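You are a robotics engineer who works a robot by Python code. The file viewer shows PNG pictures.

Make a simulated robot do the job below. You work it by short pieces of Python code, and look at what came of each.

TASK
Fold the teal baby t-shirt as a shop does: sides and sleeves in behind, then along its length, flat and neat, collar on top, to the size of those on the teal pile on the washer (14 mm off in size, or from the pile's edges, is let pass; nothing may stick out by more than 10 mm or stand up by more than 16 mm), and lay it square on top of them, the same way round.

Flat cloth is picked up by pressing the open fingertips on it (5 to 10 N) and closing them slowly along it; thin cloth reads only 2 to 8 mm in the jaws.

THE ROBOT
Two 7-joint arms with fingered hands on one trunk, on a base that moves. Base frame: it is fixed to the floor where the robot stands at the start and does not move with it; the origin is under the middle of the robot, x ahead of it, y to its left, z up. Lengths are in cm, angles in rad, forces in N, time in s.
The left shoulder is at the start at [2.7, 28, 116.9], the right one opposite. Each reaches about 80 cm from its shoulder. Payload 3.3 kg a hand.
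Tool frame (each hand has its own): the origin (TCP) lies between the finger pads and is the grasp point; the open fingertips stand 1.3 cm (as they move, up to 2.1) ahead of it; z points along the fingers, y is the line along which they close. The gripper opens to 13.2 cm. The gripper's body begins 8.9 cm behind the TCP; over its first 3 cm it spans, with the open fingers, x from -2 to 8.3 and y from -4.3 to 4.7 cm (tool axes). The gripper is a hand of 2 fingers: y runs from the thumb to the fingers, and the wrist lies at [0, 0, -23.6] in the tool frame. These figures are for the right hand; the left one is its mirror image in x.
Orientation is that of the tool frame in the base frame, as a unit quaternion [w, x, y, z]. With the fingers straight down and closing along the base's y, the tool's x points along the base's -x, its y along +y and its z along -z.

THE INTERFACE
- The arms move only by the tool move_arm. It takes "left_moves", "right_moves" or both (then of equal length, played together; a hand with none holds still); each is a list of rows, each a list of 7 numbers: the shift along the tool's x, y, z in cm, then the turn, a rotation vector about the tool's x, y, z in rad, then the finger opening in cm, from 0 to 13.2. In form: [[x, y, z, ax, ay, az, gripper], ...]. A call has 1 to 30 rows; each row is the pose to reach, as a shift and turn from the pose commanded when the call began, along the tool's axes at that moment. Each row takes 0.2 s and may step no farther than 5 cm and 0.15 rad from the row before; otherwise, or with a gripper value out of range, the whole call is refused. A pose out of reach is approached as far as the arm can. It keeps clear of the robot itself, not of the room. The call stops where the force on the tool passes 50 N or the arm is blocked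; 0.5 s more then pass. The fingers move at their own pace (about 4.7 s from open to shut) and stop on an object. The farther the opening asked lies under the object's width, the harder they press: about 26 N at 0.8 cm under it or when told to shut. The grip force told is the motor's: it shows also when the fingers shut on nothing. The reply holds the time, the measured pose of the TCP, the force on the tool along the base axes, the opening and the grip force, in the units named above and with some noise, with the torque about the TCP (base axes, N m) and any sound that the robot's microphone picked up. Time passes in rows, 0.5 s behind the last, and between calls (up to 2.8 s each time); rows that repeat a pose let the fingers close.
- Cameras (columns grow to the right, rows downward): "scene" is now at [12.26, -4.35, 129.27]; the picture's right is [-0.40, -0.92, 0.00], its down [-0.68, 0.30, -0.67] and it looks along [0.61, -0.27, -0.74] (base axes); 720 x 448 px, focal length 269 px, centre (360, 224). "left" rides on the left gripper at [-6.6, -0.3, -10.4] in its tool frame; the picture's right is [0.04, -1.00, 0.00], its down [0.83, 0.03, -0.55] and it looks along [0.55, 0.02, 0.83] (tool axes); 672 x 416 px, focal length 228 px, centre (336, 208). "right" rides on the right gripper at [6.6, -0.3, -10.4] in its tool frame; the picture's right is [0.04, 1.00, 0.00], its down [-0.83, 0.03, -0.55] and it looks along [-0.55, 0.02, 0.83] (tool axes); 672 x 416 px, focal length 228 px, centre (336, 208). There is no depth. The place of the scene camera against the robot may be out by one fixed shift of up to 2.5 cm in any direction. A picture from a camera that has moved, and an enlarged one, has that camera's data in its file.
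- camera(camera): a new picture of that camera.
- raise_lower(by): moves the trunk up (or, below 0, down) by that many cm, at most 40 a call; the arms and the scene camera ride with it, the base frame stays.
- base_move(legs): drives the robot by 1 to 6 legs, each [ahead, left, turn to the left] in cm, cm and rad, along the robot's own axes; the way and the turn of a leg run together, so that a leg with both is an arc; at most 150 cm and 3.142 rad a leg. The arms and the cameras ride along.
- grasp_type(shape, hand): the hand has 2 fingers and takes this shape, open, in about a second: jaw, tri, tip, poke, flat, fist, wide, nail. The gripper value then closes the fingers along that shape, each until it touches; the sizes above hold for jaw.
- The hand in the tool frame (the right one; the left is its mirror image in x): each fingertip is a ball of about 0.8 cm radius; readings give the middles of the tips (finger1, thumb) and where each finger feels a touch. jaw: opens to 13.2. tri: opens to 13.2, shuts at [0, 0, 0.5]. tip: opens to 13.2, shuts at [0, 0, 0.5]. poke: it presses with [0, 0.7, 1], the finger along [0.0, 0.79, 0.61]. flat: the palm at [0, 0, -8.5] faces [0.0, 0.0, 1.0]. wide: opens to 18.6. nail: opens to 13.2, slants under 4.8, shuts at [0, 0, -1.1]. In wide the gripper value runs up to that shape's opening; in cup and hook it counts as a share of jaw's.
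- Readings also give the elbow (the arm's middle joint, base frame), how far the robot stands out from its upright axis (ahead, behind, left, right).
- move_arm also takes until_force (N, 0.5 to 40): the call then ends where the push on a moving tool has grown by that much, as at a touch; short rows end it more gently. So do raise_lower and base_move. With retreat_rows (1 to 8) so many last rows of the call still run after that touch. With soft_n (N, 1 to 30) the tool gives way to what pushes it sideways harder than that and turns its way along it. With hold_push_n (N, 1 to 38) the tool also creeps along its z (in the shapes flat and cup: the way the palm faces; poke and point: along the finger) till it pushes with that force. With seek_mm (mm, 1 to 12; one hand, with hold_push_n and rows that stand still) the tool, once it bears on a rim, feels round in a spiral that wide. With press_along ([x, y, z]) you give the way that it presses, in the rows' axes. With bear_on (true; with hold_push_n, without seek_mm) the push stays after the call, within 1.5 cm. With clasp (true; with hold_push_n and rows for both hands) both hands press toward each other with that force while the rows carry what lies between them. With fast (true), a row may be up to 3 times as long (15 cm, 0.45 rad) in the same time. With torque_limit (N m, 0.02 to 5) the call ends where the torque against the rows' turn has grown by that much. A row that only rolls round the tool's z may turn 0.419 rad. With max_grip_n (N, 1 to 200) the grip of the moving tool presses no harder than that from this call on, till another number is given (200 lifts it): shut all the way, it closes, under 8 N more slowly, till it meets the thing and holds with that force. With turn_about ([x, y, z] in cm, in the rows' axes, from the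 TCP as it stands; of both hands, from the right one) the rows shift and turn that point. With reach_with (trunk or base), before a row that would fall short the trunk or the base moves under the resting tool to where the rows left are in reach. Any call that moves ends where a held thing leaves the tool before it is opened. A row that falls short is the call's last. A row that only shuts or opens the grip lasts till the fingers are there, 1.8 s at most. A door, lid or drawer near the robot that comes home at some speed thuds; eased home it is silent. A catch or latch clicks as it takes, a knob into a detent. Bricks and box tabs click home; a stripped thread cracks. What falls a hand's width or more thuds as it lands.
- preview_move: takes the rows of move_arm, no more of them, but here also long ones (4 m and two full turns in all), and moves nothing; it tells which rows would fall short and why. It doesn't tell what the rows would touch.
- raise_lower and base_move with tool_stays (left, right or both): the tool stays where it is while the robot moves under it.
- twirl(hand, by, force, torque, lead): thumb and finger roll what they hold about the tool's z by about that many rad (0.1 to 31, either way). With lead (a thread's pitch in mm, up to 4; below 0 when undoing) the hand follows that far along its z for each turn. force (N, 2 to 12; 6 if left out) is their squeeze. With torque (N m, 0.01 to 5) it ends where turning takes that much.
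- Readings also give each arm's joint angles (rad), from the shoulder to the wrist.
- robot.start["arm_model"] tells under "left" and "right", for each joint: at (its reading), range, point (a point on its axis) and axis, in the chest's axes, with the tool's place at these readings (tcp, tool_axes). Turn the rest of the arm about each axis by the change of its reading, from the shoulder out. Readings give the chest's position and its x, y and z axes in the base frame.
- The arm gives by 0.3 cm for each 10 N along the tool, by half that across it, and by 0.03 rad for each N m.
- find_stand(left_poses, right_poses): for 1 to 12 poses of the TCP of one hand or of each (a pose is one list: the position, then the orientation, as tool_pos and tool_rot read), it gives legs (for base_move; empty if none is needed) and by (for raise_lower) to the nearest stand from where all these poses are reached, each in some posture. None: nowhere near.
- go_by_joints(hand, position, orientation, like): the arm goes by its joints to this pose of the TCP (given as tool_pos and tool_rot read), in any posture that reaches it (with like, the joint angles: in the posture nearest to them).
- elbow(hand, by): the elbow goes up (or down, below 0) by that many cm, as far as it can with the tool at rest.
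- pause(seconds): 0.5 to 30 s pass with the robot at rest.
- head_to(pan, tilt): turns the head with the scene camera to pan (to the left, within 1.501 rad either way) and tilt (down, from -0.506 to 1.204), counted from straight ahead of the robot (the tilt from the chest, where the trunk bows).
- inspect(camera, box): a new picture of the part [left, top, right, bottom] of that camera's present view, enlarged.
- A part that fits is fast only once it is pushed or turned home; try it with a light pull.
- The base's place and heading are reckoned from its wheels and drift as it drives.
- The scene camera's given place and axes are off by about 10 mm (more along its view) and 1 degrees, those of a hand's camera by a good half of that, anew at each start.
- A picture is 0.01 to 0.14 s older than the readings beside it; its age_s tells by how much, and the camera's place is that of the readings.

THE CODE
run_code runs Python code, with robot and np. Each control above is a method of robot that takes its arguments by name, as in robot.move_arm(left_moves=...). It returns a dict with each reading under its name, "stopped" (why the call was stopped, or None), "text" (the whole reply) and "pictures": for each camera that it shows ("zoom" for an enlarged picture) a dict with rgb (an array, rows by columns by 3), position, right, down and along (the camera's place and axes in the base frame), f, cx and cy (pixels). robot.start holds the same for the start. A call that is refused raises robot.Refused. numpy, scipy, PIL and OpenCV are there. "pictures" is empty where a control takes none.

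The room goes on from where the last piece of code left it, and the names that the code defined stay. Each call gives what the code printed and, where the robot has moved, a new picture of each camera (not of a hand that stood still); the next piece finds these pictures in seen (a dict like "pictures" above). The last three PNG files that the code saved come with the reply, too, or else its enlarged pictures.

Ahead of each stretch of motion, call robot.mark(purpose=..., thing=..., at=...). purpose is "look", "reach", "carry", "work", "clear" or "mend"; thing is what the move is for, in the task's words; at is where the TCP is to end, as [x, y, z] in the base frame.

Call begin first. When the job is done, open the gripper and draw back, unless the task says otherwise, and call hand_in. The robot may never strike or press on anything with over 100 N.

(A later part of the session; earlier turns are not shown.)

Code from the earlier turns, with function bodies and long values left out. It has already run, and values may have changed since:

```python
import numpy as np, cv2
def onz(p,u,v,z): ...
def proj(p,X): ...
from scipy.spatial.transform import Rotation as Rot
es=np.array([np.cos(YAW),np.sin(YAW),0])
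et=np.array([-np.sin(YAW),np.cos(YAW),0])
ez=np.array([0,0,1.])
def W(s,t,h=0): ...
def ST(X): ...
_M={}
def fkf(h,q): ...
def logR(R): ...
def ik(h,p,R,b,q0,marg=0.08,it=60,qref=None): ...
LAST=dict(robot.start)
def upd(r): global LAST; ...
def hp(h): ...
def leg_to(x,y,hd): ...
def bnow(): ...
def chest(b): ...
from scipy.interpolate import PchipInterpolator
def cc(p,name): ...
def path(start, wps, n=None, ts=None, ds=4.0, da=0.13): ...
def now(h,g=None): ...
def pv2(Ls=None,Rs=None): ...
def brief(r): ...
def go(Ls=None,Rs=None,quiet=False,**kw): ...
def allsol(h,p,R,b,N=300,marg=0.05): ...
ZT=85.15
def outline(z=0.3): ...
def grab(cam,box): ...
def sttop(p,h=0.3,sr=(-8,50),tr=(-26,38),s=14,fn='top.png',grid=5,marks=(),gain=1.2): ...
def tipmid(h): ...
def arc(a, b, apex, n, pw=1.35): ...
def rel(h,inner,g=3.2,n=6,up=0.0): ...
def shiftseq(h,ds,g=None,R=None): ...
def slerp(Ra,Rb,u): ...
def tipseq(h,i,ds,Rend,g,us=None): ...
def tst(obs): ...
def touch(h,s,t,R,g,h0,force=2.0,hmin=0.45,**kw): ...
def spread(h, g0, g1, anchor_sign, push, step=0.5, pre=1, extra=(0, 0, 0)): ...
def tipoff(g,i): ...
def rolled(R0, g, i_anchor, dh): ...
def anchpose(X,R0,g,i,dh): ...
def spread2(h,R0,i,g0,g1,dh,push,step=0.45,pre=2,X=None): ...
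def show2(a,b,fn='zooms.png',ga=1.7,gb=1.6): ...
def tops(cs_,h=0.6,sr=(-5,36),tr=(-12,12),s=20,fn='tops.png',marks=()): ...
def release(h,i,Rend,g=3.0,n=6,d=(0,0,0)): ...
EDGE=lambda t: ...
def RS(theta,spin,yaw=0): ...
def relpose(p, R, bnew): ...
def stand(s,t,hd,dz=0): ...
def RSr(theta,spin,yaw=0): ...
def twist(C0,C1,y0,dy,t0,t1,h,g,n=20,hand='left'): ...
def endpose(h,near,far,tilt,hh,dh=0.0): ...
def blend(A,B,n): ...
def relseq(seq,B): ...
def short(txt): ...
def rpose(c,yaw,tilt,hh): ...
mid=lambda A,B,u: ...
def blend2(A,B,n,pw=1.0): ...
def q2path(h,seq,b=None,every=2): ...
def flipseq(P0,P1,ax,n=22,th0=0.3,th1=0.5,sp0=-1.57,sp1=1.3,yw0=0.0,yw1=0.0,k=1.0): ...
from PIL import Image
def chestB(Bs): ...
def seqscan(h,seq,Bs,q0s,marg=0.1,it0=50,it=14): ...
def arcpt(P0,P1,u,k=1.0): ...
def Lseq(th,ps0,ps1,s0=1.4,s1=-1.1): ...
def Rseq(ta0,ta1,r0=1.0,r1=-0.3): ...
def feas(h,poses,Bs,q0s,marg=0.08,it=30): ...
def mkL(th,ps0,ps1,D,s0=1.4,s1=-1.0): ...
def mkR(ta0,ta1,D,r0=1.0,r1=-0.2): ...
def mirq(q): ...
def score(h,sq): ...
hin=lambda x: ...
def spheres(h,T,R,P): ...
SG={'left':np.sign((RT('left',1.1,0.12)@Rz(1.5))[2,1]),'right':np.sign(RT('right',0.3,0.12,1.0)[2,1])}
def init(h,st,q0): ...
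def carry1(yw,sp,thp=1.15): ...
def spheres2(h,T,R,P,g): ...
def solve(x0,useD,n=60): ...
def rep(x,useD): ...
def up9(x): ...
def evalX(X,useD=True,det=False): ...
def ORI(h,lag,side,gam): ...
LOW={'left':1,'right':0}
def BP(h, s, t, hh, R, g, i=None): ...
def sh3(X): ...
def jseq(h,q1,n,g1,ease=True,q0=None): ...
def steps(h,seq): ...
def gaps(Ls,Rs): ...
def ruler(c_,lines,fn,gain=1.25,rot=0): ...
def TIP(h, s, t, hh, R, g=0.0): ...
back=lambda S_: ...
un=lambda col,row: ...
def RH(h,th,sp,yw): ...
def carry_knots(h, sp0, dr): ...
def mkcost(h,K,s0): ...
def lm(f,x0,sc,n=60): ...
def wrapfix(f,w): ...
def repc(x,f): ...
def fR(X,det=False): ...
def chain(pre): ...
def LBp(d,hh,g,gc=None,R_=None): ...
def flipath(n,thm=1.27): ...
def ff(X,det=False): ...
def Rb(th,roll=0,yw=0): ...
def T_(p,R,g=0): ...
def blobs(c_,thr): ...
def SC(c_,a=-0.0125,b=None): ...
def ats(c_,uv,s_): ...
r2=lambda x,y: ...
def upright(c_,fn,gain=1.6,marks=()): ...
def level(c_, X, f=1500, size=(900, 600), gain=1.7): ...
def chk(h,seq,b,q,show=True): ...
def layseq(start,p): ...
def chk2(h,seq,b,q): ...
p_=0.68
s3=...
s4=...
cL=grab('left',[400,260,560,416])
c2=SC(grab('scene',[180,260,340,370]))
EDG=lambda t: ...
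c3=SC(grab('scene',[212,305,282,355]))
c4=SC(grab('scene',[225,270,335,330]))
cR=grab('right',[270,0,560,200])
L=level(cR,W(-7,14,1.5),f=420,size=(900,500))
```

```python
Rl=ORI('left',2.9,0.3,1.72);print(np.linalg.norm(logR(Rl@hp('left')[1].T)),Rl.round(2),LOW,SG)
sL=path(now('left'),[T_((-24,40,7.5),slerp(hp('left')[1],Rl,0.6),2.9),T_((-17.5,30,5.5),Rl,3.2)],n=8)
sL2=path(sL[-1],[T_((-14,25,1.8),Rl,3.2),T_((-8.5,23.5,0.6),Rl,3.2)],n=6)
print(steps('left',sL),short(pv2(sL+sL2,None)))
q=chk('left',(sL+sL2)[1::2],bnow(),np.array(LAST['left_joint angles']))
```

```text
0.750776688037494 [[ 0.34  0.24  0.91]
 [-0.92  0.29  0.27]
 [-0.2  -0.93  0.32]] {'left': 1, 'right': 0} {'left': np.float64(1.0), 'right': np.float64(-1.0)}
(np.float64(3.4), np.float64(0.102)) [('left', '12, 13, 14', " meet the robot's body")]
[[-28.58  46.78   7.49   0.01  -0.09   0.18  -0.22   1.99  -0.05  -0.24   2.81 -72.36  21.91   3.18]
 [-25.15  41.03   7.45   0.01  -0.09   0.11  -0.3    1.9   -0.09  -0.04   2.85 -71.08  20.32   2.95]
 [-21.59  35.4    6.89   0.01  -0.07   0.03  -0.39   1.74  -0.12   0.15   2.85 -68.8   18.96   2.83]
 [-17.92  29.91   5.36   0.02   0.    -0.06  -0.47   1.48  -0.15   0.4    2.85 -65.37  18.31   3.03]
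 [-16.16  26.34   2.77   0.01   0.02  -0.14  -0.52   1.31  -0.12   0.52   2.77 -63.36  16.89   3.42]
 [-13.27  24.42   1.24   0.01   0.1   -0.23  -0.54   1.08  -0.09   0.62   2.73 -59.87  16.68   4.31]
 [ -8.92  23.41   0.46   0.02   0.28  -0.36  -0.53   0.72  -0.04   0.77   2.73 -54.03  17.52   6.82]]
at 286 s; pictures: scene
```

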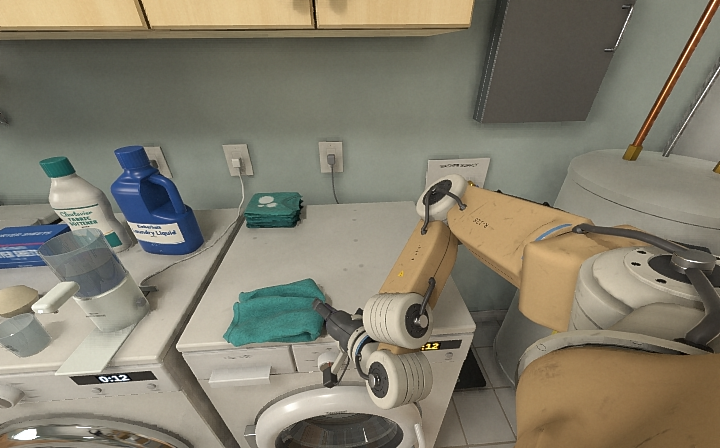

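```python
for a in [(3.0,-0.05,1.5),(3.0,0.1,1.55),(3.0,0.0,1.65)]:
    Rl=ORI('left',*a)
    sL=path(now('left'),[T_((-24,40,8),slerp(hp('left')[1],Rl,0.6),2.9),T_((-17.5,29.5,6),Rl,3.2)],n=8)
    sL2=path(sL[-1],[T_((-14,25,1.8),Rl,3.2),T_((-8.5,23.5,0.6),Rl,3.2)],n=6)
    print(a,Rl[:,2].round(2),steps('left',sL),short(pv2(sL+sL2,None)))
    q=chk('left',(sL+sL2)[7::3],bnow(),np.array(LAST['left_joint angles']))
```

```text
(3.0, -0.05, 1.5) [ 0.99  0.15 -0.06] (np.float64(3.45), np.float64(0.1)) [('left', '13, 14', " meet the robot's body")]
[[-17.95  29.47   6.03   0.    -0.06  -0.25  -0.11   1.85  -0.64  -0.38   2.92 -63.16  14.06   3.83]
 [-14.87  25.2    2.04   0.03  -0.09  -0.34  -0.19   1.64  -0.53  -0.25   2.7  -61.76  11.57   4.72]
 [ -8.95  23.47   0.63   0.01   0.08  -0.36  -0.33   1.35  -0.32  -0.12   2.68 -57.92  14.24   5.35]]
(3.0, 0.1, 1.55) [0.98 0.18 0.1 ] (np.float64(3.45), np.float64(0.103)) [('left', '13, 14', " meet the robot's body")]
[[-17.95  29.46   5.96   0.    -0.05  -0.08  -0.31   1.74  -0.4   -0.06   2.95 -66.02  17.23   3.02]
 [-14.86  25.18   1.97   0.02  -0.03  -0.18  -0.39   1.51  -0.33   0.09   2.79 -63.63  15.31   3.54]
 [ -8.95  23.46   0.56   0.     0.13  -0.31  -0.42   1.17  -0.26   0.21   2.72 -57.82  16.11   5.1 ]]
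(3.0, 0.0, 1.65) [0.96 0.29 0.01] (np.float64(3.45), np.float64(0.088)) [('left', '13, 14', " meet the robot's body")]
[[-17.94  29.41   5.99   0.02  -0.08  -0.08  -0.47   1.84  -0.13  -0.2    2.91 -66.61  16.26   3.06]
 [-14.86  25.13   2.     0.02  -0.08  -0.19  -0.54   1.6   -0.06  -0.03   2.79 -64.2   14.01   3.66]
 [ -8.94  23.41   0.59   0.03   0.08  -0.33  -0.55   1.27  -0.     0.09   2.74 -58.32  14.25   5.19]]
at 286 s; pictures: scene
```

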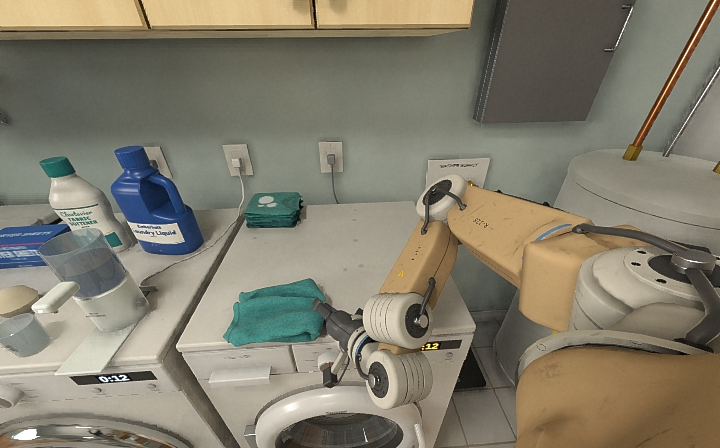

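```python
Rl=ORI('left',3.0,0.05,1.55)
sL=path(now('left'),[T_((-25,46,7.2),slerp(hp('left')[1],Rl,0.55),2.9),T_((-17.5,39.5,6),Rl,3.2)],n=8)
print(steps('left',sL),short(pv2(sL,None)))
robot.mark(purpose='mend',thing='teal baby t-shirt (hem corner)',at=[float(x) for x in sL[-1][0]])
r=go(sL,None)
full=robot.camera(camera='left')['pictures']['left'];fc=cc(full,'left');print(sh3(fc['position']))
u_=proj(fc,W(-2,24,1.5));print(u_)
cL=grab('left',[int(u_[0]-75),int(u_[1]-90),int(u_[0]+75),int(u_[1]+100)]);L=level(cL,W(-2,24,1.5),f=1700,size=(1200,500));Image.fromarray(np.clip(L['rgb']*1.3,0,255).astype('u1')).save('a.png')
```

```text
(np.float64(2.98), np.float64(0.09)) every row is in reach
t=287.6 stopped=None
L st=[-17.86  39.42] h=6.08 F=[1.8, 2.9, -2.2] w=3.14 g=0.0 q=[0.17, -0.11, 0.05, 1.59, -0.73, -0.14, 3.01] tips=[[-0.01, 2.46, 0.45], [0.04, -2.37, 0.51]]
R st=[-2.31  6.92] h=3.30 F=[0.1, 0.2, 0.4] w=0.00 g=20.5 q=[1.38, 0.7, -2.19, 2.37, -0.54, -1.91, 2.04] tips=[[0.05, 0.84, 0.65], [0.03, -0.81, 0.49]]
left joints allow a turn about the tool's z of: [6.283, 0.0]
stops so far: 1
[-28.98  44.75   6.36]
[324.1678619  253.86190665]
at 288 s; pictures: scene, left, a.png
```

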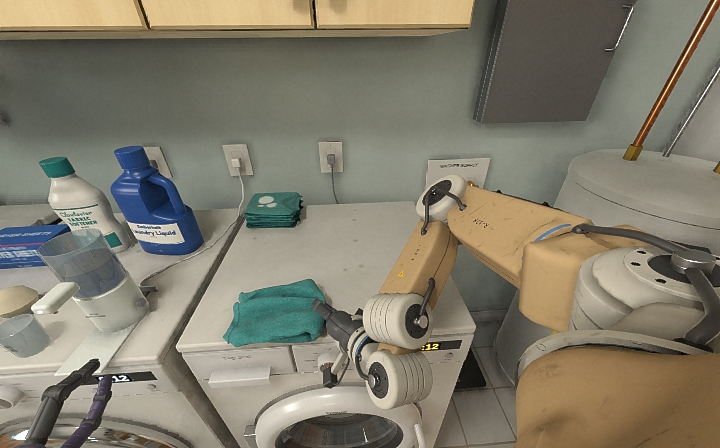

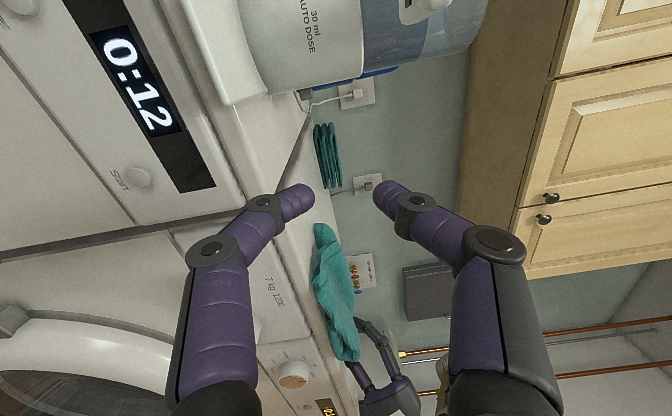

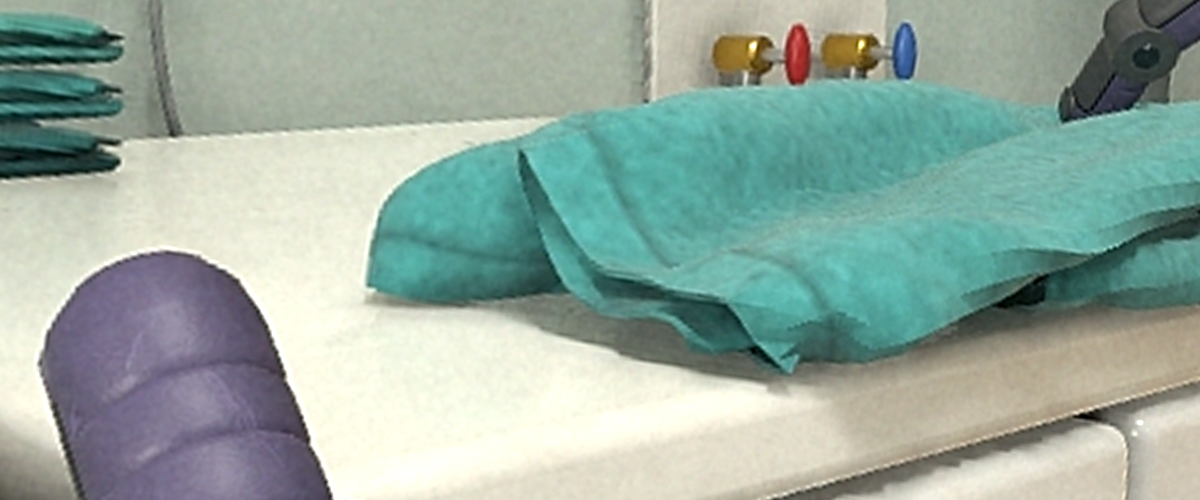

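```python
cL=grab('left',[275,215,387,285]);L=level(cL,W(0,25.5,1.5),f=3200,size=(1100,520));Image.fromarray(np.clip(L['rgb']*1.3,0,255).astype('u1')).save('a.png');LL=L
c4=SC(grab('scene',[215,278,305,334]));Image.fromarray(np.clip(c4['rgb']*1.3,0,255).astype('u1')).resize((1296,806),Image.BICUBIC).save('b.png')
cL2=grab('left',[275,255,387,325]);L2=level(cL2,W(-8,24,1),f=2600,size=(1100,520));Image.fromarray(np.clip(L2['rgb']*1.3,0,255).astype('u1')).save('c.png')
```

```text
at 288 s; pictures: a.png, b.png, c.png
```

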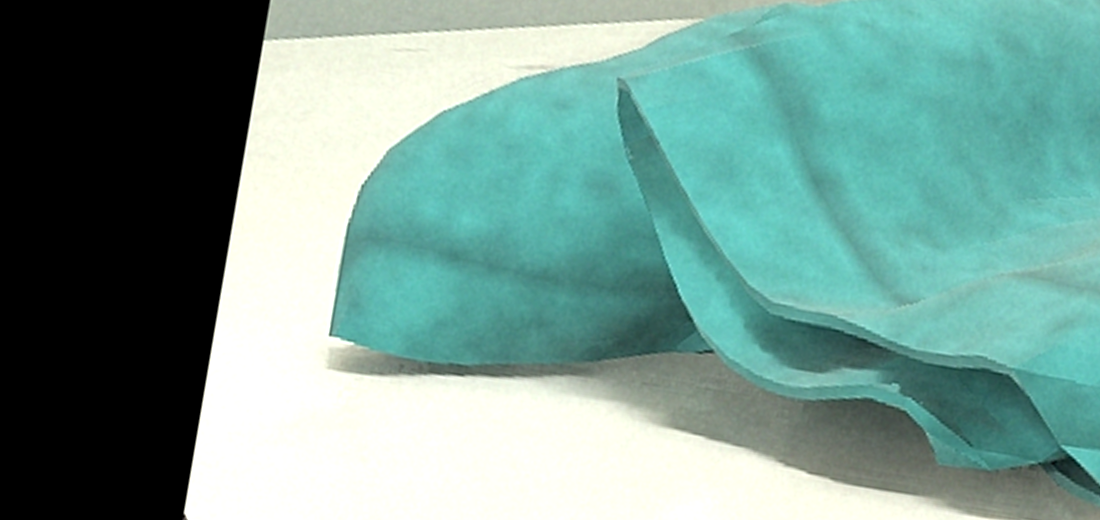

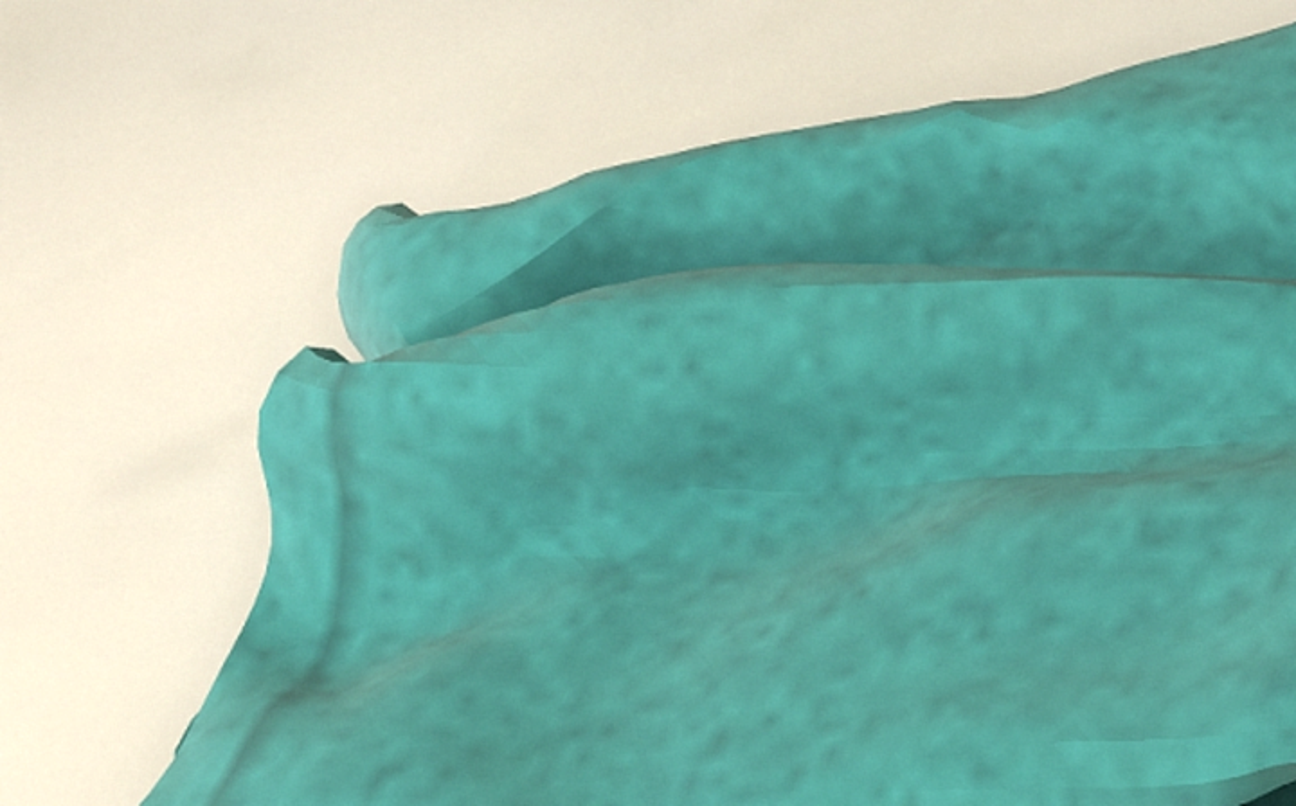

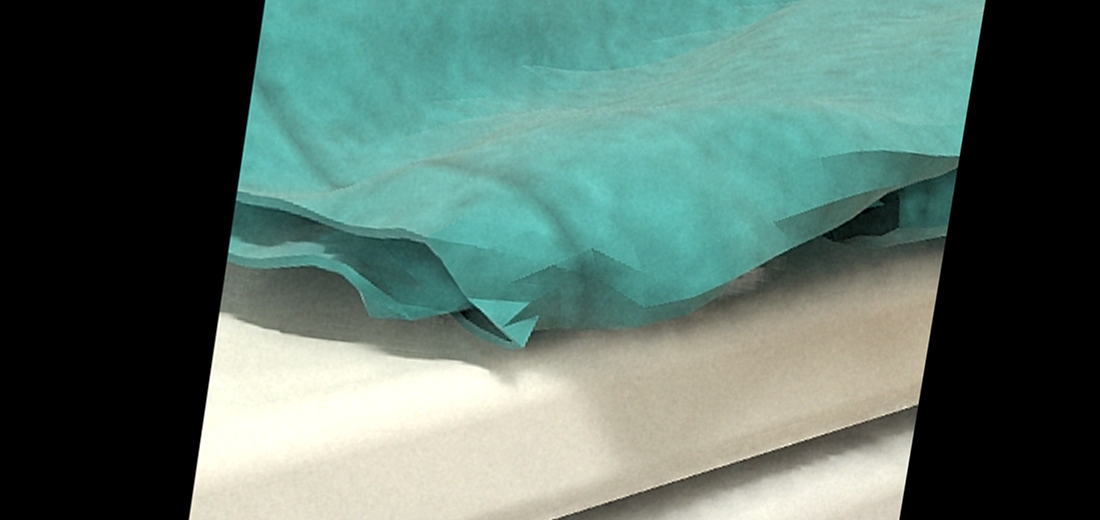

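```python
k=720/1296
for nm,ul,us in [('far corner',(330,335),(400*k,207*k)),('far bend',(385,155),(345*k,260*k)),('ridge',(620,80),(310*k,350*k))]:
    print(nm,tst([(LL,*ul),(c4,*us)]))
print('far corner on table',sh3(onz(LL,330,335,ZT+0.3)),sh3(onz(LL,480,363,ZT+0.2)),sh3(onz(LL,690,350,ZT+0.2)))
def RP(phi,psi,lean,h='right'):
    # fingers down, camera toward azimuth phi (work frame), fingers leaning toward azimuth psi
    cx=np.cos(phi)*es+np.sin(phi)*et;x=cx if h=='right' else -cx;z=-ez;R=np.c_[x,np.cross(z,x),z]
    d=np.cos(psi)*es+np.sin(psi)*et
    return Rot.from_rotvec(np.cross(z,d)*lean).as_matrix()@R
Fp=stand(-50.0,-12.5,0.87,bnow()[3])
for B in (bnow(),Fp):
  for a in [(1.67,1.3,0.55),(1.67,1.5,0.7),(1.67,1.1,0.45)]:
    Qs,Es=allsol('right',W(3.5,25,2.4),RP(*a),B,N=120);print(a,len(Qs),Qs[0].round(2) if len(Qs) else '',Qs[-1].round(2) if len(Qs) else '')
print(np.linalg.norm(logR(RP(1.67,1.3,0.55)@hp('right')[1].T)))
```

```text
far corner (array([ 3.79, 26.42,  0.51]), array([0.37, 0.37]))
far bend (array([ 1.71, 26.36,  2.36]), array([0.27, 0.27]))
ridge (array([-1.2 , 25.33,  3.49]), array([0.09, 0.09]))
far corner on table [ 3.29 26.41  0.3 ] [ 1.18 25.67  0.2 ] [ 0.58 23.17  0.2 ]
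(1.67, 1.3, 0.55) 69 [ 0.69 -0.23  0.19  1.49 -0.01 -1.65  0.63] [ 1.96  0.35 -2.49  1.48 -0.37  0.06 -2.79]
(1.67, 1.5, 0.7) 68 [ 0.74 -0.35  0.39  1.48  0.48 -1.64  0.01] [ 1.91 -0.25  2.51  1.4   0.97 -0.24 -2.04]
(1.67, 1.1, 0.45) 67 [ 0.73 -0.14 -0.04  1.43  0.09 -1.69  0.71] [ 1.98  0.22 -2.51  1.4  -0.5   0.13 -2.73]
(1.67, 1.3, 0.55) 73 [ 0.96 -0.24  0.06  0.93 -0.1  -1.35  0.9 ] [ 1.79  0.   -2.51  0.89 -0.37  0.35 -2.71]
(1.67, 1.5, 0.7) 74 [ 0.91 -0.26  0.33  0.99 -0.35 -1.3   0.92] [ 1.77  0.15 -2.52  1.02 -0.11  0.26 -2.7 ]
(1.67, 1.1, 0.45) 70 [ 1.06 -0.23 -0.1   0.77 -0.01 -1.36  0.94] [ 1.73 -0.14 -2.52  0.64 -0.58  0.49 -2.8 ]
1.5453677878093286
at 288 s; pictures: none, as the robot has not moved
```

```python
Rn=hp('right')[1];Rg=RP(-1.45,1.35,0.5)
print(np.linalg.norm(logR(Rg@Rn.T)))
p0=hp('right')[0]
rel=[(p0,Rn,1.3),(p0-0.3*Rn[:,2],Rn,2.2),(p0-1.5*Rn[:,2]+0.3*ez,Rn,2.8)]
sR=rel+path(rel[-1],[T_((-2.5,5,7),slerp(Rn,Rg,0.18),3.0),T_((0,12,10.5),slerp(Rn,Rg,0.6),3.2),T_((2.3,21.5,9.0),Rg,3.4)],n=14)
print(steps('right',sR),short(pv2(None,sR)))
q=chk('right',sR[2::2],bnow(),np.array(LAST['right_joint angles']))
q=chk('right',[sR[-1],T_((2.3,25,2),Rg,3.4)],Fp,q)
```

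```text
1.9712526073104524
(np.float64(2.06), np.float64(0.141)) [('right', '5, 6, 7, 8, 9, 10, 11, 12, 13,', '(1 is at the shoulder)')]
[[ -3.47   6.12   4.12   0.14   1.28   0.75  -2.07   2.42  -0.62  -1.97   2.02  -0.88 -17.36  23.56]
 [ -2.96   4.78   6.68   2.91   1.66   0.63  -2.53   2.47  -0.67  -1.85   2.18  -0.16 -13.62  31.27]
 [ -2.22   5.4    8.46   4.26   1.77   0.58  -2.53   2.47  -1.41  -1.69   2.7   -0.58 -12.16  34.13]
 [ -1.28   7.95   9.97   5.78   1.9    0.4   -2.53   2.47  -1.43  -1.47   2.6   -2.81  -7.67  38.02]
 [ -0.32  11.1   10.76   8.75   1.98   0.24  -2.53   2.47  -1.43  -1.33   2.48  -5.5   -4.21  40.5 ]
 [  0.55  14.09  10.73   0.     1.82   1.06  -1.81   2.19  -0.83  -0.41   0.61  -0.04 -25.13  35.14]
 [  1.41  17.5   10.35   0.02   1.86   0.87  -1.82   1.93  -0.91  -0.19   0.38   0.19 -19.78  36.88]
 [  2.25  21.29   9.39   0.02   1.88   0.63  -1.86   1.6   -0.98   0.01   0.11  -0.94 -13.02  38.27]]
[[  2.25  21.29   9.39   0.01   1.82   0.23  -1.89   1.05  -0.95   0.17   0.02  -5.14 -12.87  37.61]
 [  2.25  24.79   2.39   0.01   1.65   0.03  -1.99   0.69  -0.82   0.24  -0.06  -8.68  -8.3   32.37]]
at 288 s; pictures: scene
```

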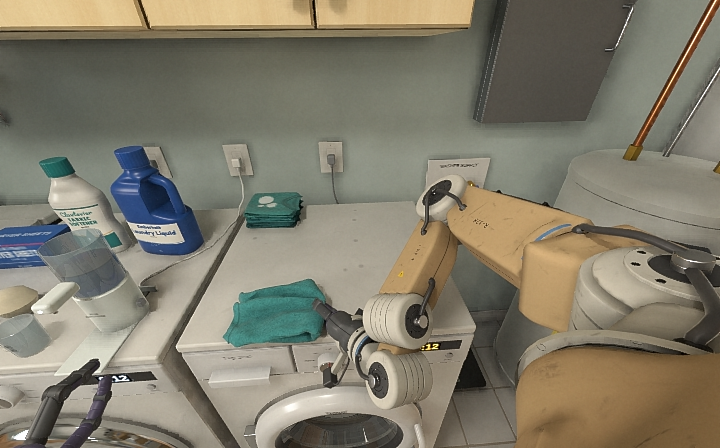

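```python
Fe=stand(-48.3,-28,0.87,bnow()[3])
print(_M['right'][5].round(2).tolist())
for nm,p,R,B in [('grasp',W(2.3,25,2.4),Rg,Fp),('apex1',W(5,17,14),ORI('right',1.6,-0.3,0.4),Fp),('apex2',W(6,1.5,14),ORI('right',1.6,-0.3,0.4),Fe),('end',W(7.5,-12,1.8),ORI('right',0.8,0.22,0.45),Fe),('end2',W(8.5,-19,1.8),ORI('right',0.8,0.22,0.45),Fe)]:
    Qs,Es=allsol('right',p,R,B,N=200);print(nm,len(Qs))
    if len(Qs):
        for i in np.linspace(0,len(Qs)-1,7).astype(int): print('   ',Qs[i].round(2),sh3(Es[i]))
```

```text
[[-1.15, 2.97], [-0.4, 2.57], [-2.57, 2.57], [0.03, 2.51], [-1.47, 1.47], [-2.01, 2.01], [-3.0, 3.0]]
grasp 131
    [ 0.99 -0.26  0.06  0.89 -0.06 -1.39 -2.28] [-15.73  -7.61  18.32]
    [ 1.04 -0.35  0.12  0.82  0.47 -1.35 -2.8 ] [-17.42  -5.87  19.96]
    [ 1.48 -0.06 -1.11  0.27 -1.07 -0.3  -0.81] [-10.71  -6.77  29.91]
    [ 1.53 -0.35  1.44  0.26  1.06 -0.33  2.44] [-13.33  -4.98  30.52]
    [ 1.53 -0.35  1.45  0.27  1.06 -0.32  2.43] [-13.33  -4.98  30.53]
    [ 1.75 -0.34  2.51  0.69  0.77  0.29  1.61] [-14.08  -4.56  33.9 ]
    [ 1.79 -0.03 -2.52  0.84 -0.39  0.43  0.42] [-9.45 -7.85 35.32]
apex1 104
    [ 1.14 -0.12 -0.33  1.14 -0.06 -1.92  2.26] [-12.07  -8.02  21.85]
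    [ 1.15 -0.11 -0.39  1.14  0.09 -1.92  2.16] [-11.92  -8.1   21.92]
    [ 1.17 -0.09 -0.49  1.11  0.36 -1.92  1.96] [-11.71  -8.06  22.35]
    [ 1.35 -0.2  -0.71  0.7   1.3  -1.9   1.17] [-13.82  -5.15  27.19]
    [ 1.4  -0.28 -0.59  0.54  1.42 -1.78  1.01] [-15.46  -4.    28.95]
    [ 1.92 -0.12 -2.    0.59 -1.38  0.19 -2.08] [-12.77  -6.46  39.86]
    [ 2.1  -0.14 -2.52  0.94 -0.95  0.56 -1.64] [-13.7   -7.51  43.84]
apex2 101
    [ 1.13 -0.13 -0.33  1.16 -0.08 -1.94  2.29] [-10.63 -23.48  21.55]
    [ 1.14 -0.11 -0.38  1.16  0.05 -1.94  2.2 ] [-10.46 -23.57  21.59]
    [ 1.16 -0.09 -0.51  1.14  0.37 -1.94  1.97] [-10.11 -23.59  22.11]
    [ 1.35 -0.19 -0.78  0.72  1.33 -1.96  1.17] [-11.99 -20.75  27.05]
    [ 1.36 -0.19  0.11  0.69 -1.36 -1.95 -2.95] [-10.01 -21.81  28.07]
    [ 1.93 -0.1  -1.99  0.66 -1.39  0.17 -2.03] [-10.79 -22.27  40.24]
    [ 2.12 -0.15 -2.52  0.98 -0.94  0.56 -1.6 ] [-12.23 -23.12  44.31]
end 126
    [ 0.4  -0.26  0.19  1.98  0.91 -1.58  1.52] [-22.25 -31.78   6.82]
    [ 0.38 -0.35  0.34  2.    0.45 -1.57  1.8 ] [-24.4  -30.81   7.12]
    [ 0.63  0.81 -0.53  1.96 -1.1  -0.79 -1.74] [ -2.31 -50.18  16.24]
    [ 1.15  1.02 -1.34  1.99 -0.75 -0.66 -1.52] [  1.52 -50.93  25.24]
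    [ 1.96  0.81 -2.51  2.01 -0.24 -0.57 -1.22] [  2.4  -45.23  37.4 ]
    [-1.1   2.43  0.46  2.01 -0.13 -0.57 -1.15] [  1.79 -43.03  39.61]
    [-1.06  2.52  0.34  2.01 -0.04 -0.56 -1.1 ] [  1.13 -41.2   41.06]
end2 126
    [ 0.34 -0.03  0.16  2.07  1.26 -1.81  1.29] [-18.46 -37.41   5.32]
    [ 0.37 -0.23  0.4   2.1   0.81 -1.75  1.43] [-21.98 -33.41   6.04]
    [ 0.38  1.04 -0.35  2.09 -1.   -0.64 -1.77] [ -3.46 -57.59  18.52]
    [ 1.    1.27 -1.25  2.11 -0.63 -0.57 -1.64] [ -0.45 -58.03  26.71]
    [ 1.98  1.15 -2.5   2.12 -0.24 -0.53 -1.5 ] [  1.34 -54.55  35.03]
    [ 1.88 -0.12  2.31  2.07  1.29 -0.72 -0.95] [ -7.27 -24.45  38.48]
    [-0.93  2.52 -0.07  2.12  0.36 -0.54 -1.27] [  0.52 -43.13  43.41]
at 288 s; pictures: none, as the robot has not moved
```

```python
qn=np.array(LAST['right_joint angles'])
pg=T_((2.3,21.5,9.0),Rg,3.4)
qt,e,_=ik('right',pg[0],Rg,bnow(),np.array([1.9,0.45,-2.3,1.6,-0.6,0.2,0.2]));print(qt.round(2),e)
js=jseq('right',qt,18,3.4)
for a in js[::2]: print(sh3(a[0]+0.45*a[1][:,2]),sh3(a[0]+a[1]@np.array([6.8,0,-10.8])),(a[1][:,2]@np.c_[es,et,ez]).round(2))
```

```text
[ 2.1   0.53 -2.27  1.64 -0.67  0.13  0.27] 0.0005749853057669854
[-1.7   8.17  2.55] [-14.56   5.42   2.76] [ 0.75  0.54 -0.37]
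[-1.02 10.54  1.29] [-13.47   6.33   1.63] [ 0.7   0.56 -0.44]
[-0.16 13.09  0.22] [-11.86   7.15   0.97] [ 0.64  0.57 -0.51]
[ 0.8  15.5  -0.33] [-9.74  7.79  1.2 ] [ 0.56  0.57 -0.6 ]
[ 1.72 17.56 -0.09] [-7.23  8.3   2.54] [ 0.48  0.56 -0.68]
[ 2.42 19.17  1.03] [-4.59  8.75  4.93] [ 0.39  0.54 -0.75]
[ 2.78 20.3   2.95] [-2.1   9.21  8.04] [ 0.3   0.51 -0.8 ]
[ 2.77 21.02  5.38] [-1.000e-02  9.670e+00  1.139e+01] [ 0.21  0.49 -0.84]
[ 2.49 21.4   7.88] [ 1.55 10.08 14.5 ] [ 0.14  0.47 -0.87]
at 288 s; pictures: none, as the robot has not moved
```

```python
rel=[(p0,Rn,1.3),(p0,Rn,2.2),(p0+0.6*ez-0.4*et+0.2*es,Rn,2.9)]
wp=np.array([sh3(rel[-1][0]+0.45*Rn[:,2]),(0.2,6.3,6.6),(2.0,9,9.8),(3,15,10.8),(2.3,21.5,9.0)]);uu=np.array([0,0.17,0.38,0.68,1])
js=jseq('right',qt,17,3.4);pp=PchipInterpolator(uu,wp)(np.arange(1,18)/17)
sR=rel+[T_(pp[i],js[i][1],2.9+0.5*i/16) for i in range(17)]
print(steps('right',sR),short(pv2(None,sR)))
q=chk('right',sR[2::2],bnow(),qn)
```

```text
(np.float64(1.47), np.float64(0.144)) [('right', '8', '(1 is at the shoulder)')]
[[ -2.11   6.52   3.9    0.03   1.39   0.72  -2.2    2.39  -0.56  -1.91   2.07  -0.44 -16.16  25.71]
 [ -0.67   6.06   5.93   0.1    1.71   0.74  -2.47   2.47  -0.41  -1.73   1.89   0.34 -16.46  32.41]
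 [  0.55   6.45   7.97   1.22   1.91   0.84  -2.53   2.47  -0.32  -1.43   1.54   0.27 -19.96  36.33]
 [  1.58   8.3    9.84   0.2    2.18   0.66  -2.53   2.47  -0.85  -1.08   1.94  -1.86 -16.45  43.32]
 [  2.21  10.35  10.56   0.     2.22   0.79  -2.41   2.37  -0.79  -0.79   1.44  -1.56 -20.02  43.17]
 [  2.69  12.82  11.02   0.     2.25   0.77  -2.36   2.22  -0.76  -0.51   1.1   -1.91 -19.63  44.  ]
 [  2.86  15.29  11.14   0.03   2.24   0.71  -2.34   2.05  -0.72  -0.27   0.81  -2.28 -17.95  44.64]
 [  2.78  17.68  10.78   0.02   2.21   0.63  -2.33   1.88  -0.68  -0.07   0.56  -2.6  -15.67  44.73]
 [  2.5   20.08   9.95   0.01   2.16   0.55  -2.33   1.72  -0.64   0.08   0.37  -2.95 -13.07  44.27]]
at 288 s; pictures: scene
```

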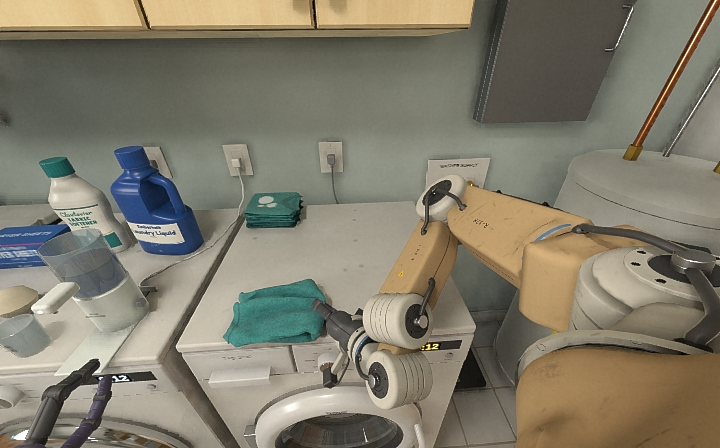

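```python
wp=np.array([sh3(rel[-1][0]+0.45*Rn[:,2]),(0.9,7.0,6.6),(2.8,10,9.6),(3.2,15.5,10.6),(2.3,21.5,9.0)])
pp=PchipInterpolator(uu,wp)(np.arange(1,18)/17)
sR=rel+[T_(pp[i],js[i][1],2.9+0.5*i/16) for i in range(17)]
ok=short(pv2(None,sR));print(steps('right',sR),ok)
if ok=='every row is in reach':
    robot.mark(purpose='mend',thing='teal baby t-shirt (far hem corner)',at=[float(x) for x in sR[-1][0]])
    r=go(None,sR);print(tipmid('right'))
    fr=cc(robot.camera(camera='right')['pictures']['right'],'right');u_=proj(fr,W(2,22,2));print(u_)
    cR=grab('right',[int(u_[0]-150),max(0,int(u_[1]-90)),int(u_[0]+150),int(u_[1]+100)]);Image.fromarray(np.rot90(np.clip(cR['rgb']*1.4,0,255).astype('u1'),2)).save('a.png')
    c4=SC(grab('scene',[205,265,345,360]));Image.fromarray(np.clip(c4['rgb']*1.3,0,255).astype('u1')).save('b.png')
```

```text
(np.float64(1.5), np.float64(0.144)) [('right', '8, 9, 10, 11', 'pose from this posture')]
at 288 s; pictures: scene
```

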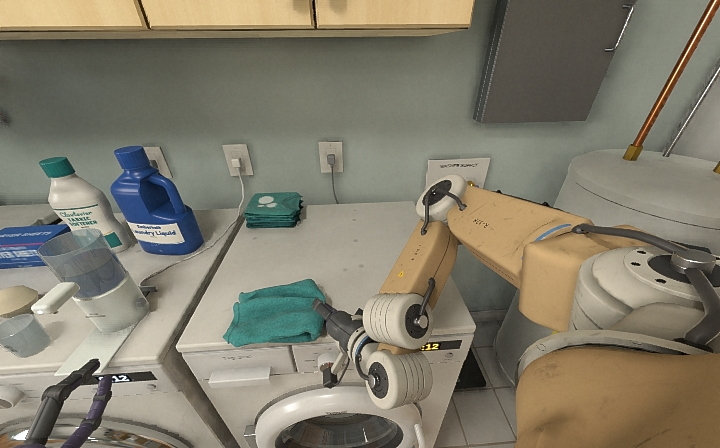

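```python
print(pv2(None,sR))
q=chk('right',sR[2:12],bnow(),qn)
c_,Cx_=chest(bnow());T0,R0_,_,_=fkf('right',qn);dp_=p0-(c_+Cx_@T0);dR_=Rn@(Cx_@R0_).T
def jpath(h,Qk,n,gs,us=None):
    qn=np.array(LAST[h+'_joint angles']);c_,Cx_=chest(bnow());T0,R0_,_,_=fkf(h,qn);p0,Rn=hp(h);dp_=p0-(c_+Cx_@T0);dR_=Rn@(Cx_@R0_).T
    Qk=np.array([qn]+list(Qk));us=np.linspace(0,1,len(Qk)) if us is None else us;o=[]
    for a in np.arange(1,n+1)/n:
        T,R,_,_=fkf(h,PchipInterpolator(us,Qk)(a));o.append((c_+Cx_@T+dp_*(1-a),slerp(dR_,np.eye(3),a)@Cx_@R,gs[0]+(gs[1]-gs[0])*a))
    return o
js=jpath('right',[[1.85,0.72,-2.4,2.36,-0.5,-1.5,1.85],[2.2,0.72,-2.38,2.2,-0.68,-0.75,1.2],qt],20,(2.9,3.4),us=[0,0.25,0.58,1])
for a in js[::2]: print(sh3(a[0]+0.45*a[1][:,2]),sh3(a[0]+a[1]@tipoff(a[2],0)),sh3(a[0]+a[1]@tipoff(a[2],1)))
print(steps('right',js),short(pv2(None,js)))
```

```text
right hand would fall short: row 8, 9, 10, 11 (row 8: the arm can't take that pose from this posture; short by 1.2 cm and 0.105 rad; another posture of the arm reaches the last pose; with reach_with the robot looks for a place from which the rows are in reach)
[[ -2.11   6.52   3.9    0.03   1.39   0.72  -2.2    2.39  -0.56  -1.91   2.07  -0.44 -16.16  25.71]
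 [ -1.05   6.54   4.94   0.     1.47   0.79  -2.2    2.43  -0.59  -1.81   1.98   0.11 -17.8   27.61]
 [ -0.11   6.63   5.95   0.01   1.55   0.86  -2.19   2.46  -0.61  -1.69   1.86   0.42 -19.63  29.44]
 [  0.66   6.77   6.9    0.05   1.72   0.88  -2.32   2.47  -0.51  -1.56   1.72   0.55 -20.3   32.74]
 [  1.36   7.29   7.91   0.1    1.88   0.91  -2.46   2.47  -0.27  -1.41   1.41   0.33 -21.8   35.46]
 [  1.99   8.22   8.9    0.03   2.06   0.45  -2.53   2.47  -1.24  -1.22   2.62  -3.01  -9.91  41.93]
 [  2.43   9.28   9.65   0.02   1.99   0.81  -2.23   2.43  -1.04  -1.06   1.86  -0.22 -19.07  38.86]
 [  2.63  10.26  10.05   0.02   2.01   0.87  -2.18   2.38  -0.98  -0.92   1.59  -0.23 -20.55  38.98]
 [  2.77  11.3   10.36   0.01   2.04   0.87  -2.15   2.32  -0.95  -0.78   1.39  -0.37 -20.84  39.49]
 [  2.89  12.39  10.62   0.01   2.06   0.86  -2.13   2.26  -0.93  -0.65   1.22  -0.51 -20.64  40.05]]
[-0.57  7.99  4.41] [-0.84  9.44  6.06] [-0.25  6.5   2.67]
[1.74 9.38 6.61] [ 1.28 10.94  8.15] [2.26 7.78 4.98]
[ 2.76 11.43  8.78] [ 2.1  13.07 10.19] [3.5  9.75 7.29]
[ 3.28 13.97 11.28] [ 2.29 15.68 12.43] [ 4.36 12.22 10.06]
[ 4.47 15.32 13.12] [ 3.1  17.06 13.77] [ 5.93 13.53 12.41]
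[ 5.22 15.53 13.05] [ 3.56 17.18 13.21] [ 6.97 13.86 12.85]
[ 4.63 15.73 11.1 ] [ 2.74 17.13 10.98] [ 6.63 14.3  11.19]
[ 4.14 16.71 10.08] [ 2.02 17.76  9.76] [ 6.37 15.65 10.36]
[ 3.65 18.35  9.68] [ 1.35 18.95  9.25] [ 6.06 17.76 10.07]
[ 2.87 20.41  9.34] [ 0.48 20.49  8.89] [ 5.38 20.35  9.75]
(np.float64(2.06), np.float64(0.145)) every row is in reach
at 288 s; pictures: scene
```

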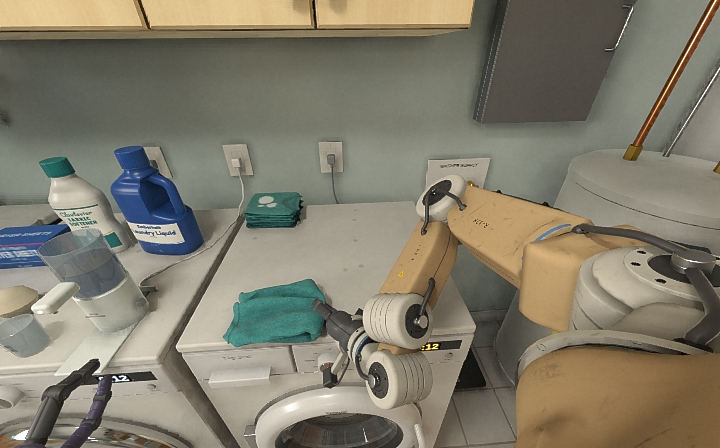

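```python
wv=np.interp(np.arange(20),[0,2,4,8],[0.5,1,1,0])
sR=rel+[(a[0]+w_*(1.2*ez-0.7*et),a[1],a[2]) for a,w_ in zip(js,wv)]
ok=short(pv2(None,sR));print(steps('right',sR),ok)
if ok=='every row is in reach':
    robot.mark(purpose='mend',thing='teal baby t-shirt (far hem corner)',at=[float(x) for x in sR[-1][0]])
    r=go(None,sR);print(tipmid('right'))
    fr=cc(robot.camera(camera='right')['pictures']['right'],'right');u_=proj(fr,W(2,22,2));print(u_)
    cR=grab('right',[int(u_[0]-150),max(0,int(u_[1]-90)),int(u_[0]+150),int(u_[1]+100)]);Image.fromarray(np.rot90(np.clip(cR['rgb']*1.4,0,255).astype('u1'),2)).save('a.png')
    c4=SC(grab('scene',[205,265,345,360]));Image.fromarray(np.clip(c4['rgb']*1.3,0,255).astype('u1')).save('b.png')
```

```text
(np.float64(1.98), np.float64(0.145)) every row is in reach
t=293.5 stopped=None
L st=[-17.89  39.46] h=6.02 F=[1.7, 3.2, -2.2] w=3.14 g=0.1 q=[0.17, -0.11, 0.05, 1.6, -0.73, -0.14, 3.01] tips=[[-0.01, 2.46, 0.45], [0.04, -2.37, 0.51]]
R st=[ 2.16 21.32] h=9.34 F=[-0.3, 0.1, 0.4] w=3.38 g=0.2 q=[1.89, 0.62, -1.86, 1.59, -0.98, 0.02, 0.11] tips=[[-0.02, 2.55, 0.42], [-0.04, -2.56, 0.6]]
right joints allow a turn about the tool's z of: [3.142, -3.316]
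stops so far: 1
[ 2.20988613 21.585026    8.907083  ]
[352.50644699 117.46490551]
at 293 s; pictures: scene, right, a.png, b.png
```

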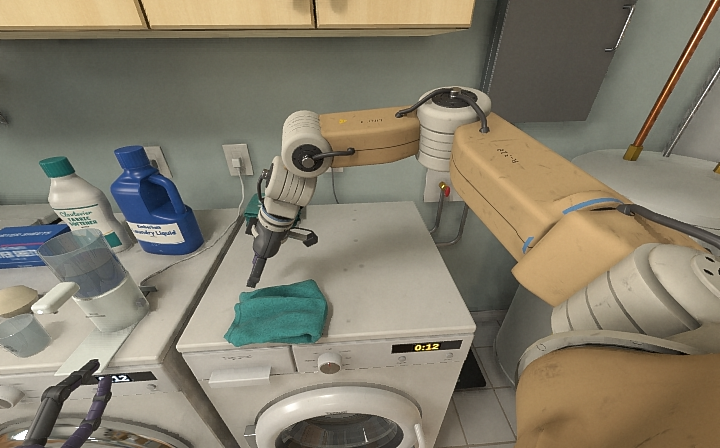

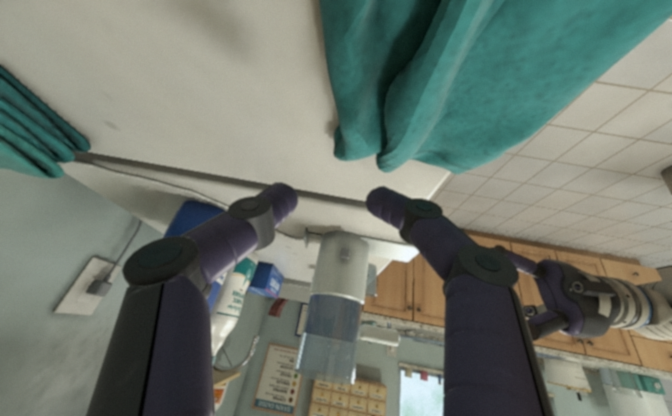

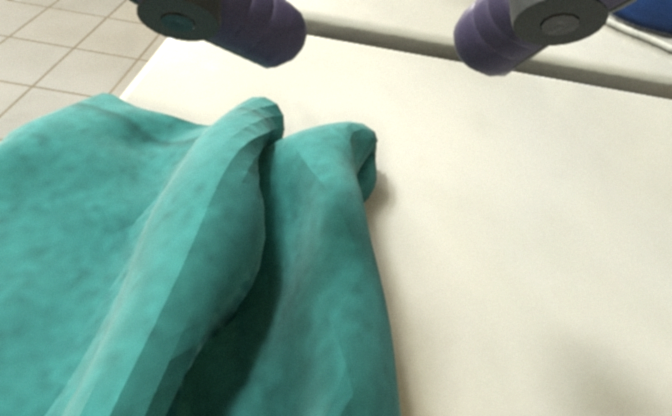

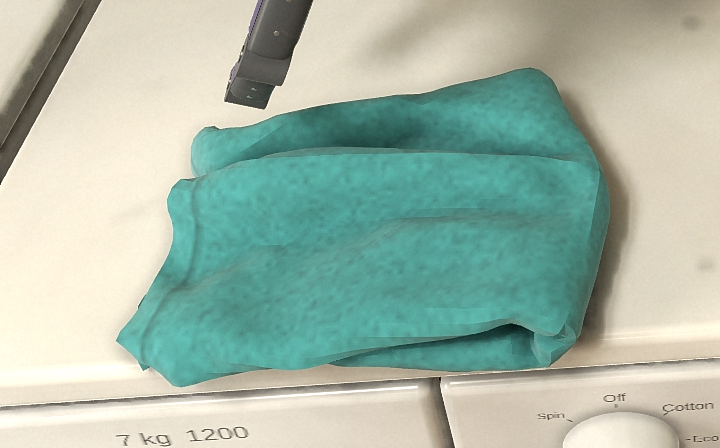

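```python
sttop(cR,h=2.2,sr=(-8,8),tr=(14,30),s=50,fn='a.png',grid=1,gain=1.4)
cL=grab('left',[275,215,387,285]);LL=level(cL,W(0,25.5,1.5),f=3200,size=(1100,520))
ruler(LL,[[W(2,24,0),W(2,24,1),W(2,24,2),W(2,24,3)],[W(2,24,1)],[W(2,24,2)],[W(2,26,1)],[W(2,26,2)],[W(0,26,0)],[W(2,26,0)],[W(4,26,0)]],'b.png')
z=grab('right',[300,110,412,180]);Image.fromarray(np.rot90(np.clip(z['rgb']*1.5,0,255).astype('u1'),2)).save('c.png')
print(tst([(cR,671-368,415-128),(LL,385,155)]),tst([(cR,671-262,415-100),(LL,620,80)]))
```

```text
(array([ 2.56, 26.02,  2.42]), array([0.07, 0.07])) (array([-1.29, 25.27,  3.43]), array([0.21, 0.21]))
at 293 s; pictures: a.png, b.png, c.png
```

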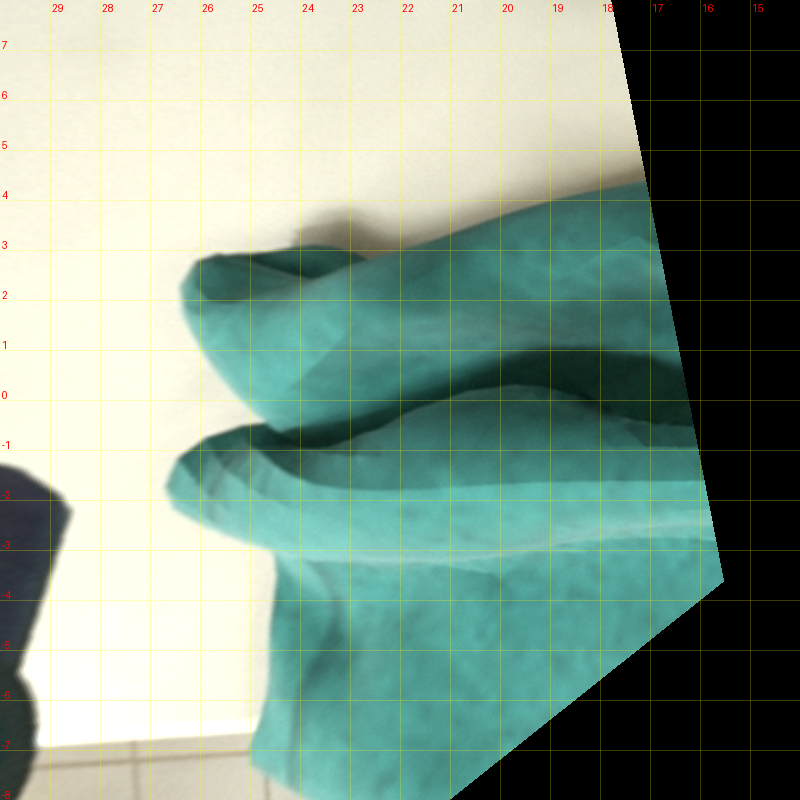

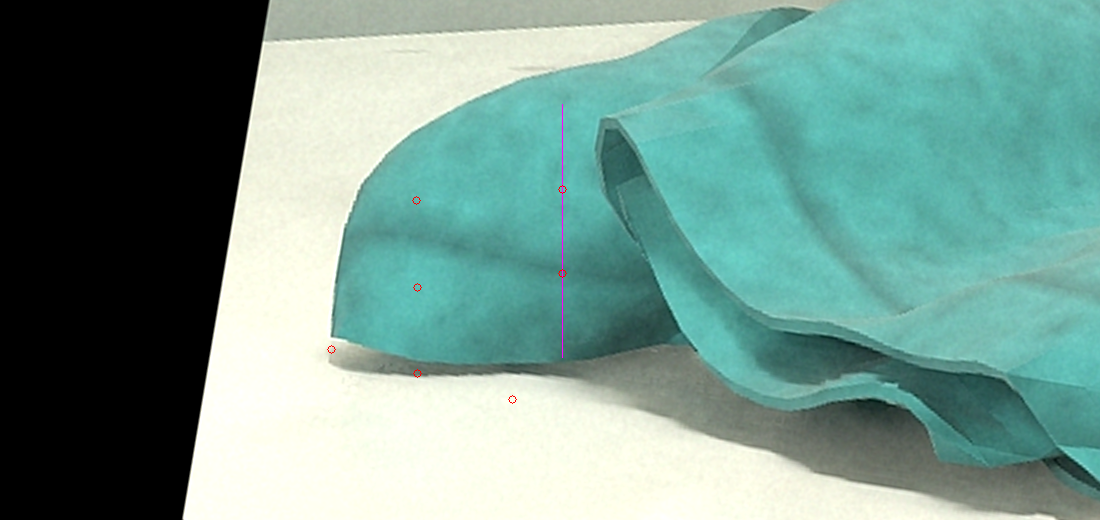

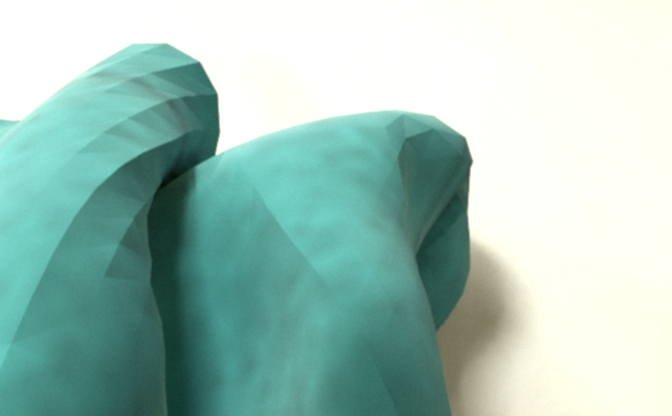

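```python
Fp=stand(-50.0,-12.5,0.87,bnow()[3]);leg=leg_to(*Fp[:3]);print(leg)
robot.mark(purpose='mend',thing='teal baby t-shirt (hem corners)',at=[float(x) for x in hp('right')[0]])
r=upd(robot.base_move(legs=[leg],tool_stays='right'));brief(r);print(bnow(),ST(np.array([*bnow()[:2],0])),tipmid('right'),tipmid('left'))
fr=cc(robot.camera(camera='right')['pictures']['right'],'right');u_=proj(fr,W(2,22,2))
cR=grab('right',[int(u_[0]-150),max(0,int(u_[1]-90)),int(u_[0]+150),int(u_[1]+100)])
sttop(cR,h=2.2,sr=(-8,8),tr=(14,30),s=50,fn='a.png',grid=1,gain=1.4)
fc=cc(robot.camera(camera='left')['pictures']['left'],'left');u_=proj(fc,W(-8,23,1));print(u_,sh3(fc['position']))
cL=grab('left',[int(u_[0]-80),int(u_[1]-70),int(u_[0]+80),int(u_[1]+70)]);LL=level(cL,W(-8,23,1),f=1900,size=(1100,560));Image.fromarray(np.clip(LL['rgb']*1.3,0,255).astype('u1')).save('b.png')
fs=SC(cc(robot.camera(camera='scene')['pictures']['scene'],'scene'));u_=proj(fs,W(-4,18,1))
c4=SC(grab('scene',[int(u_[0]-70),int(u_[1]-45),int(u_[0]+70),int(u_[1]+45)]));sttop(c4,h=1.0,sr=(-14,10),tr=(4,32),s=32,fn='c.png',grid=2,marks=[np.array([[EDG(0),0],[EDG(35),35]])])
```

```text
[-6.548837246332145, -7.562390916188921, -0.009000000000000008]
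t=296.2 stopped=None
L st=[-16.94  29.2 ] h=6.01 F=[1.7, 2.9, -2.4] w=3.14 g=0.1 q=[0.17, -0.11, 0.05, 1.6, -0.73, -0.14, 3.01] tips=[[-0.01, 2.46, 0.45], [0.04, -2.37, 0.51]]
R st=[ 2.09 21.42] h=9.34 F=[0.2, -0.2, 0.6] w=3.38 g=0.0 q=[1.83, 0.21, -1.89, 1.02, -0.96, 0.18, 0.01] tips=[[-0.02, 2.55, 0.42], [-0.04, -2.56, 0.6]]
stops so far: 1
(-3.35, -34.25, 0.868, 0.21999999999999886) [-49.96151808 -12.97020956] [ 2.13917795 21.68066402  8.90674051] [-16.46213535  29.23737729   5.98467223]
[299.93413346 225.75391158] [-28.03  34.6    6.29]
at 296 s; pictures: scene, left, a.png, b.png, c.png
```

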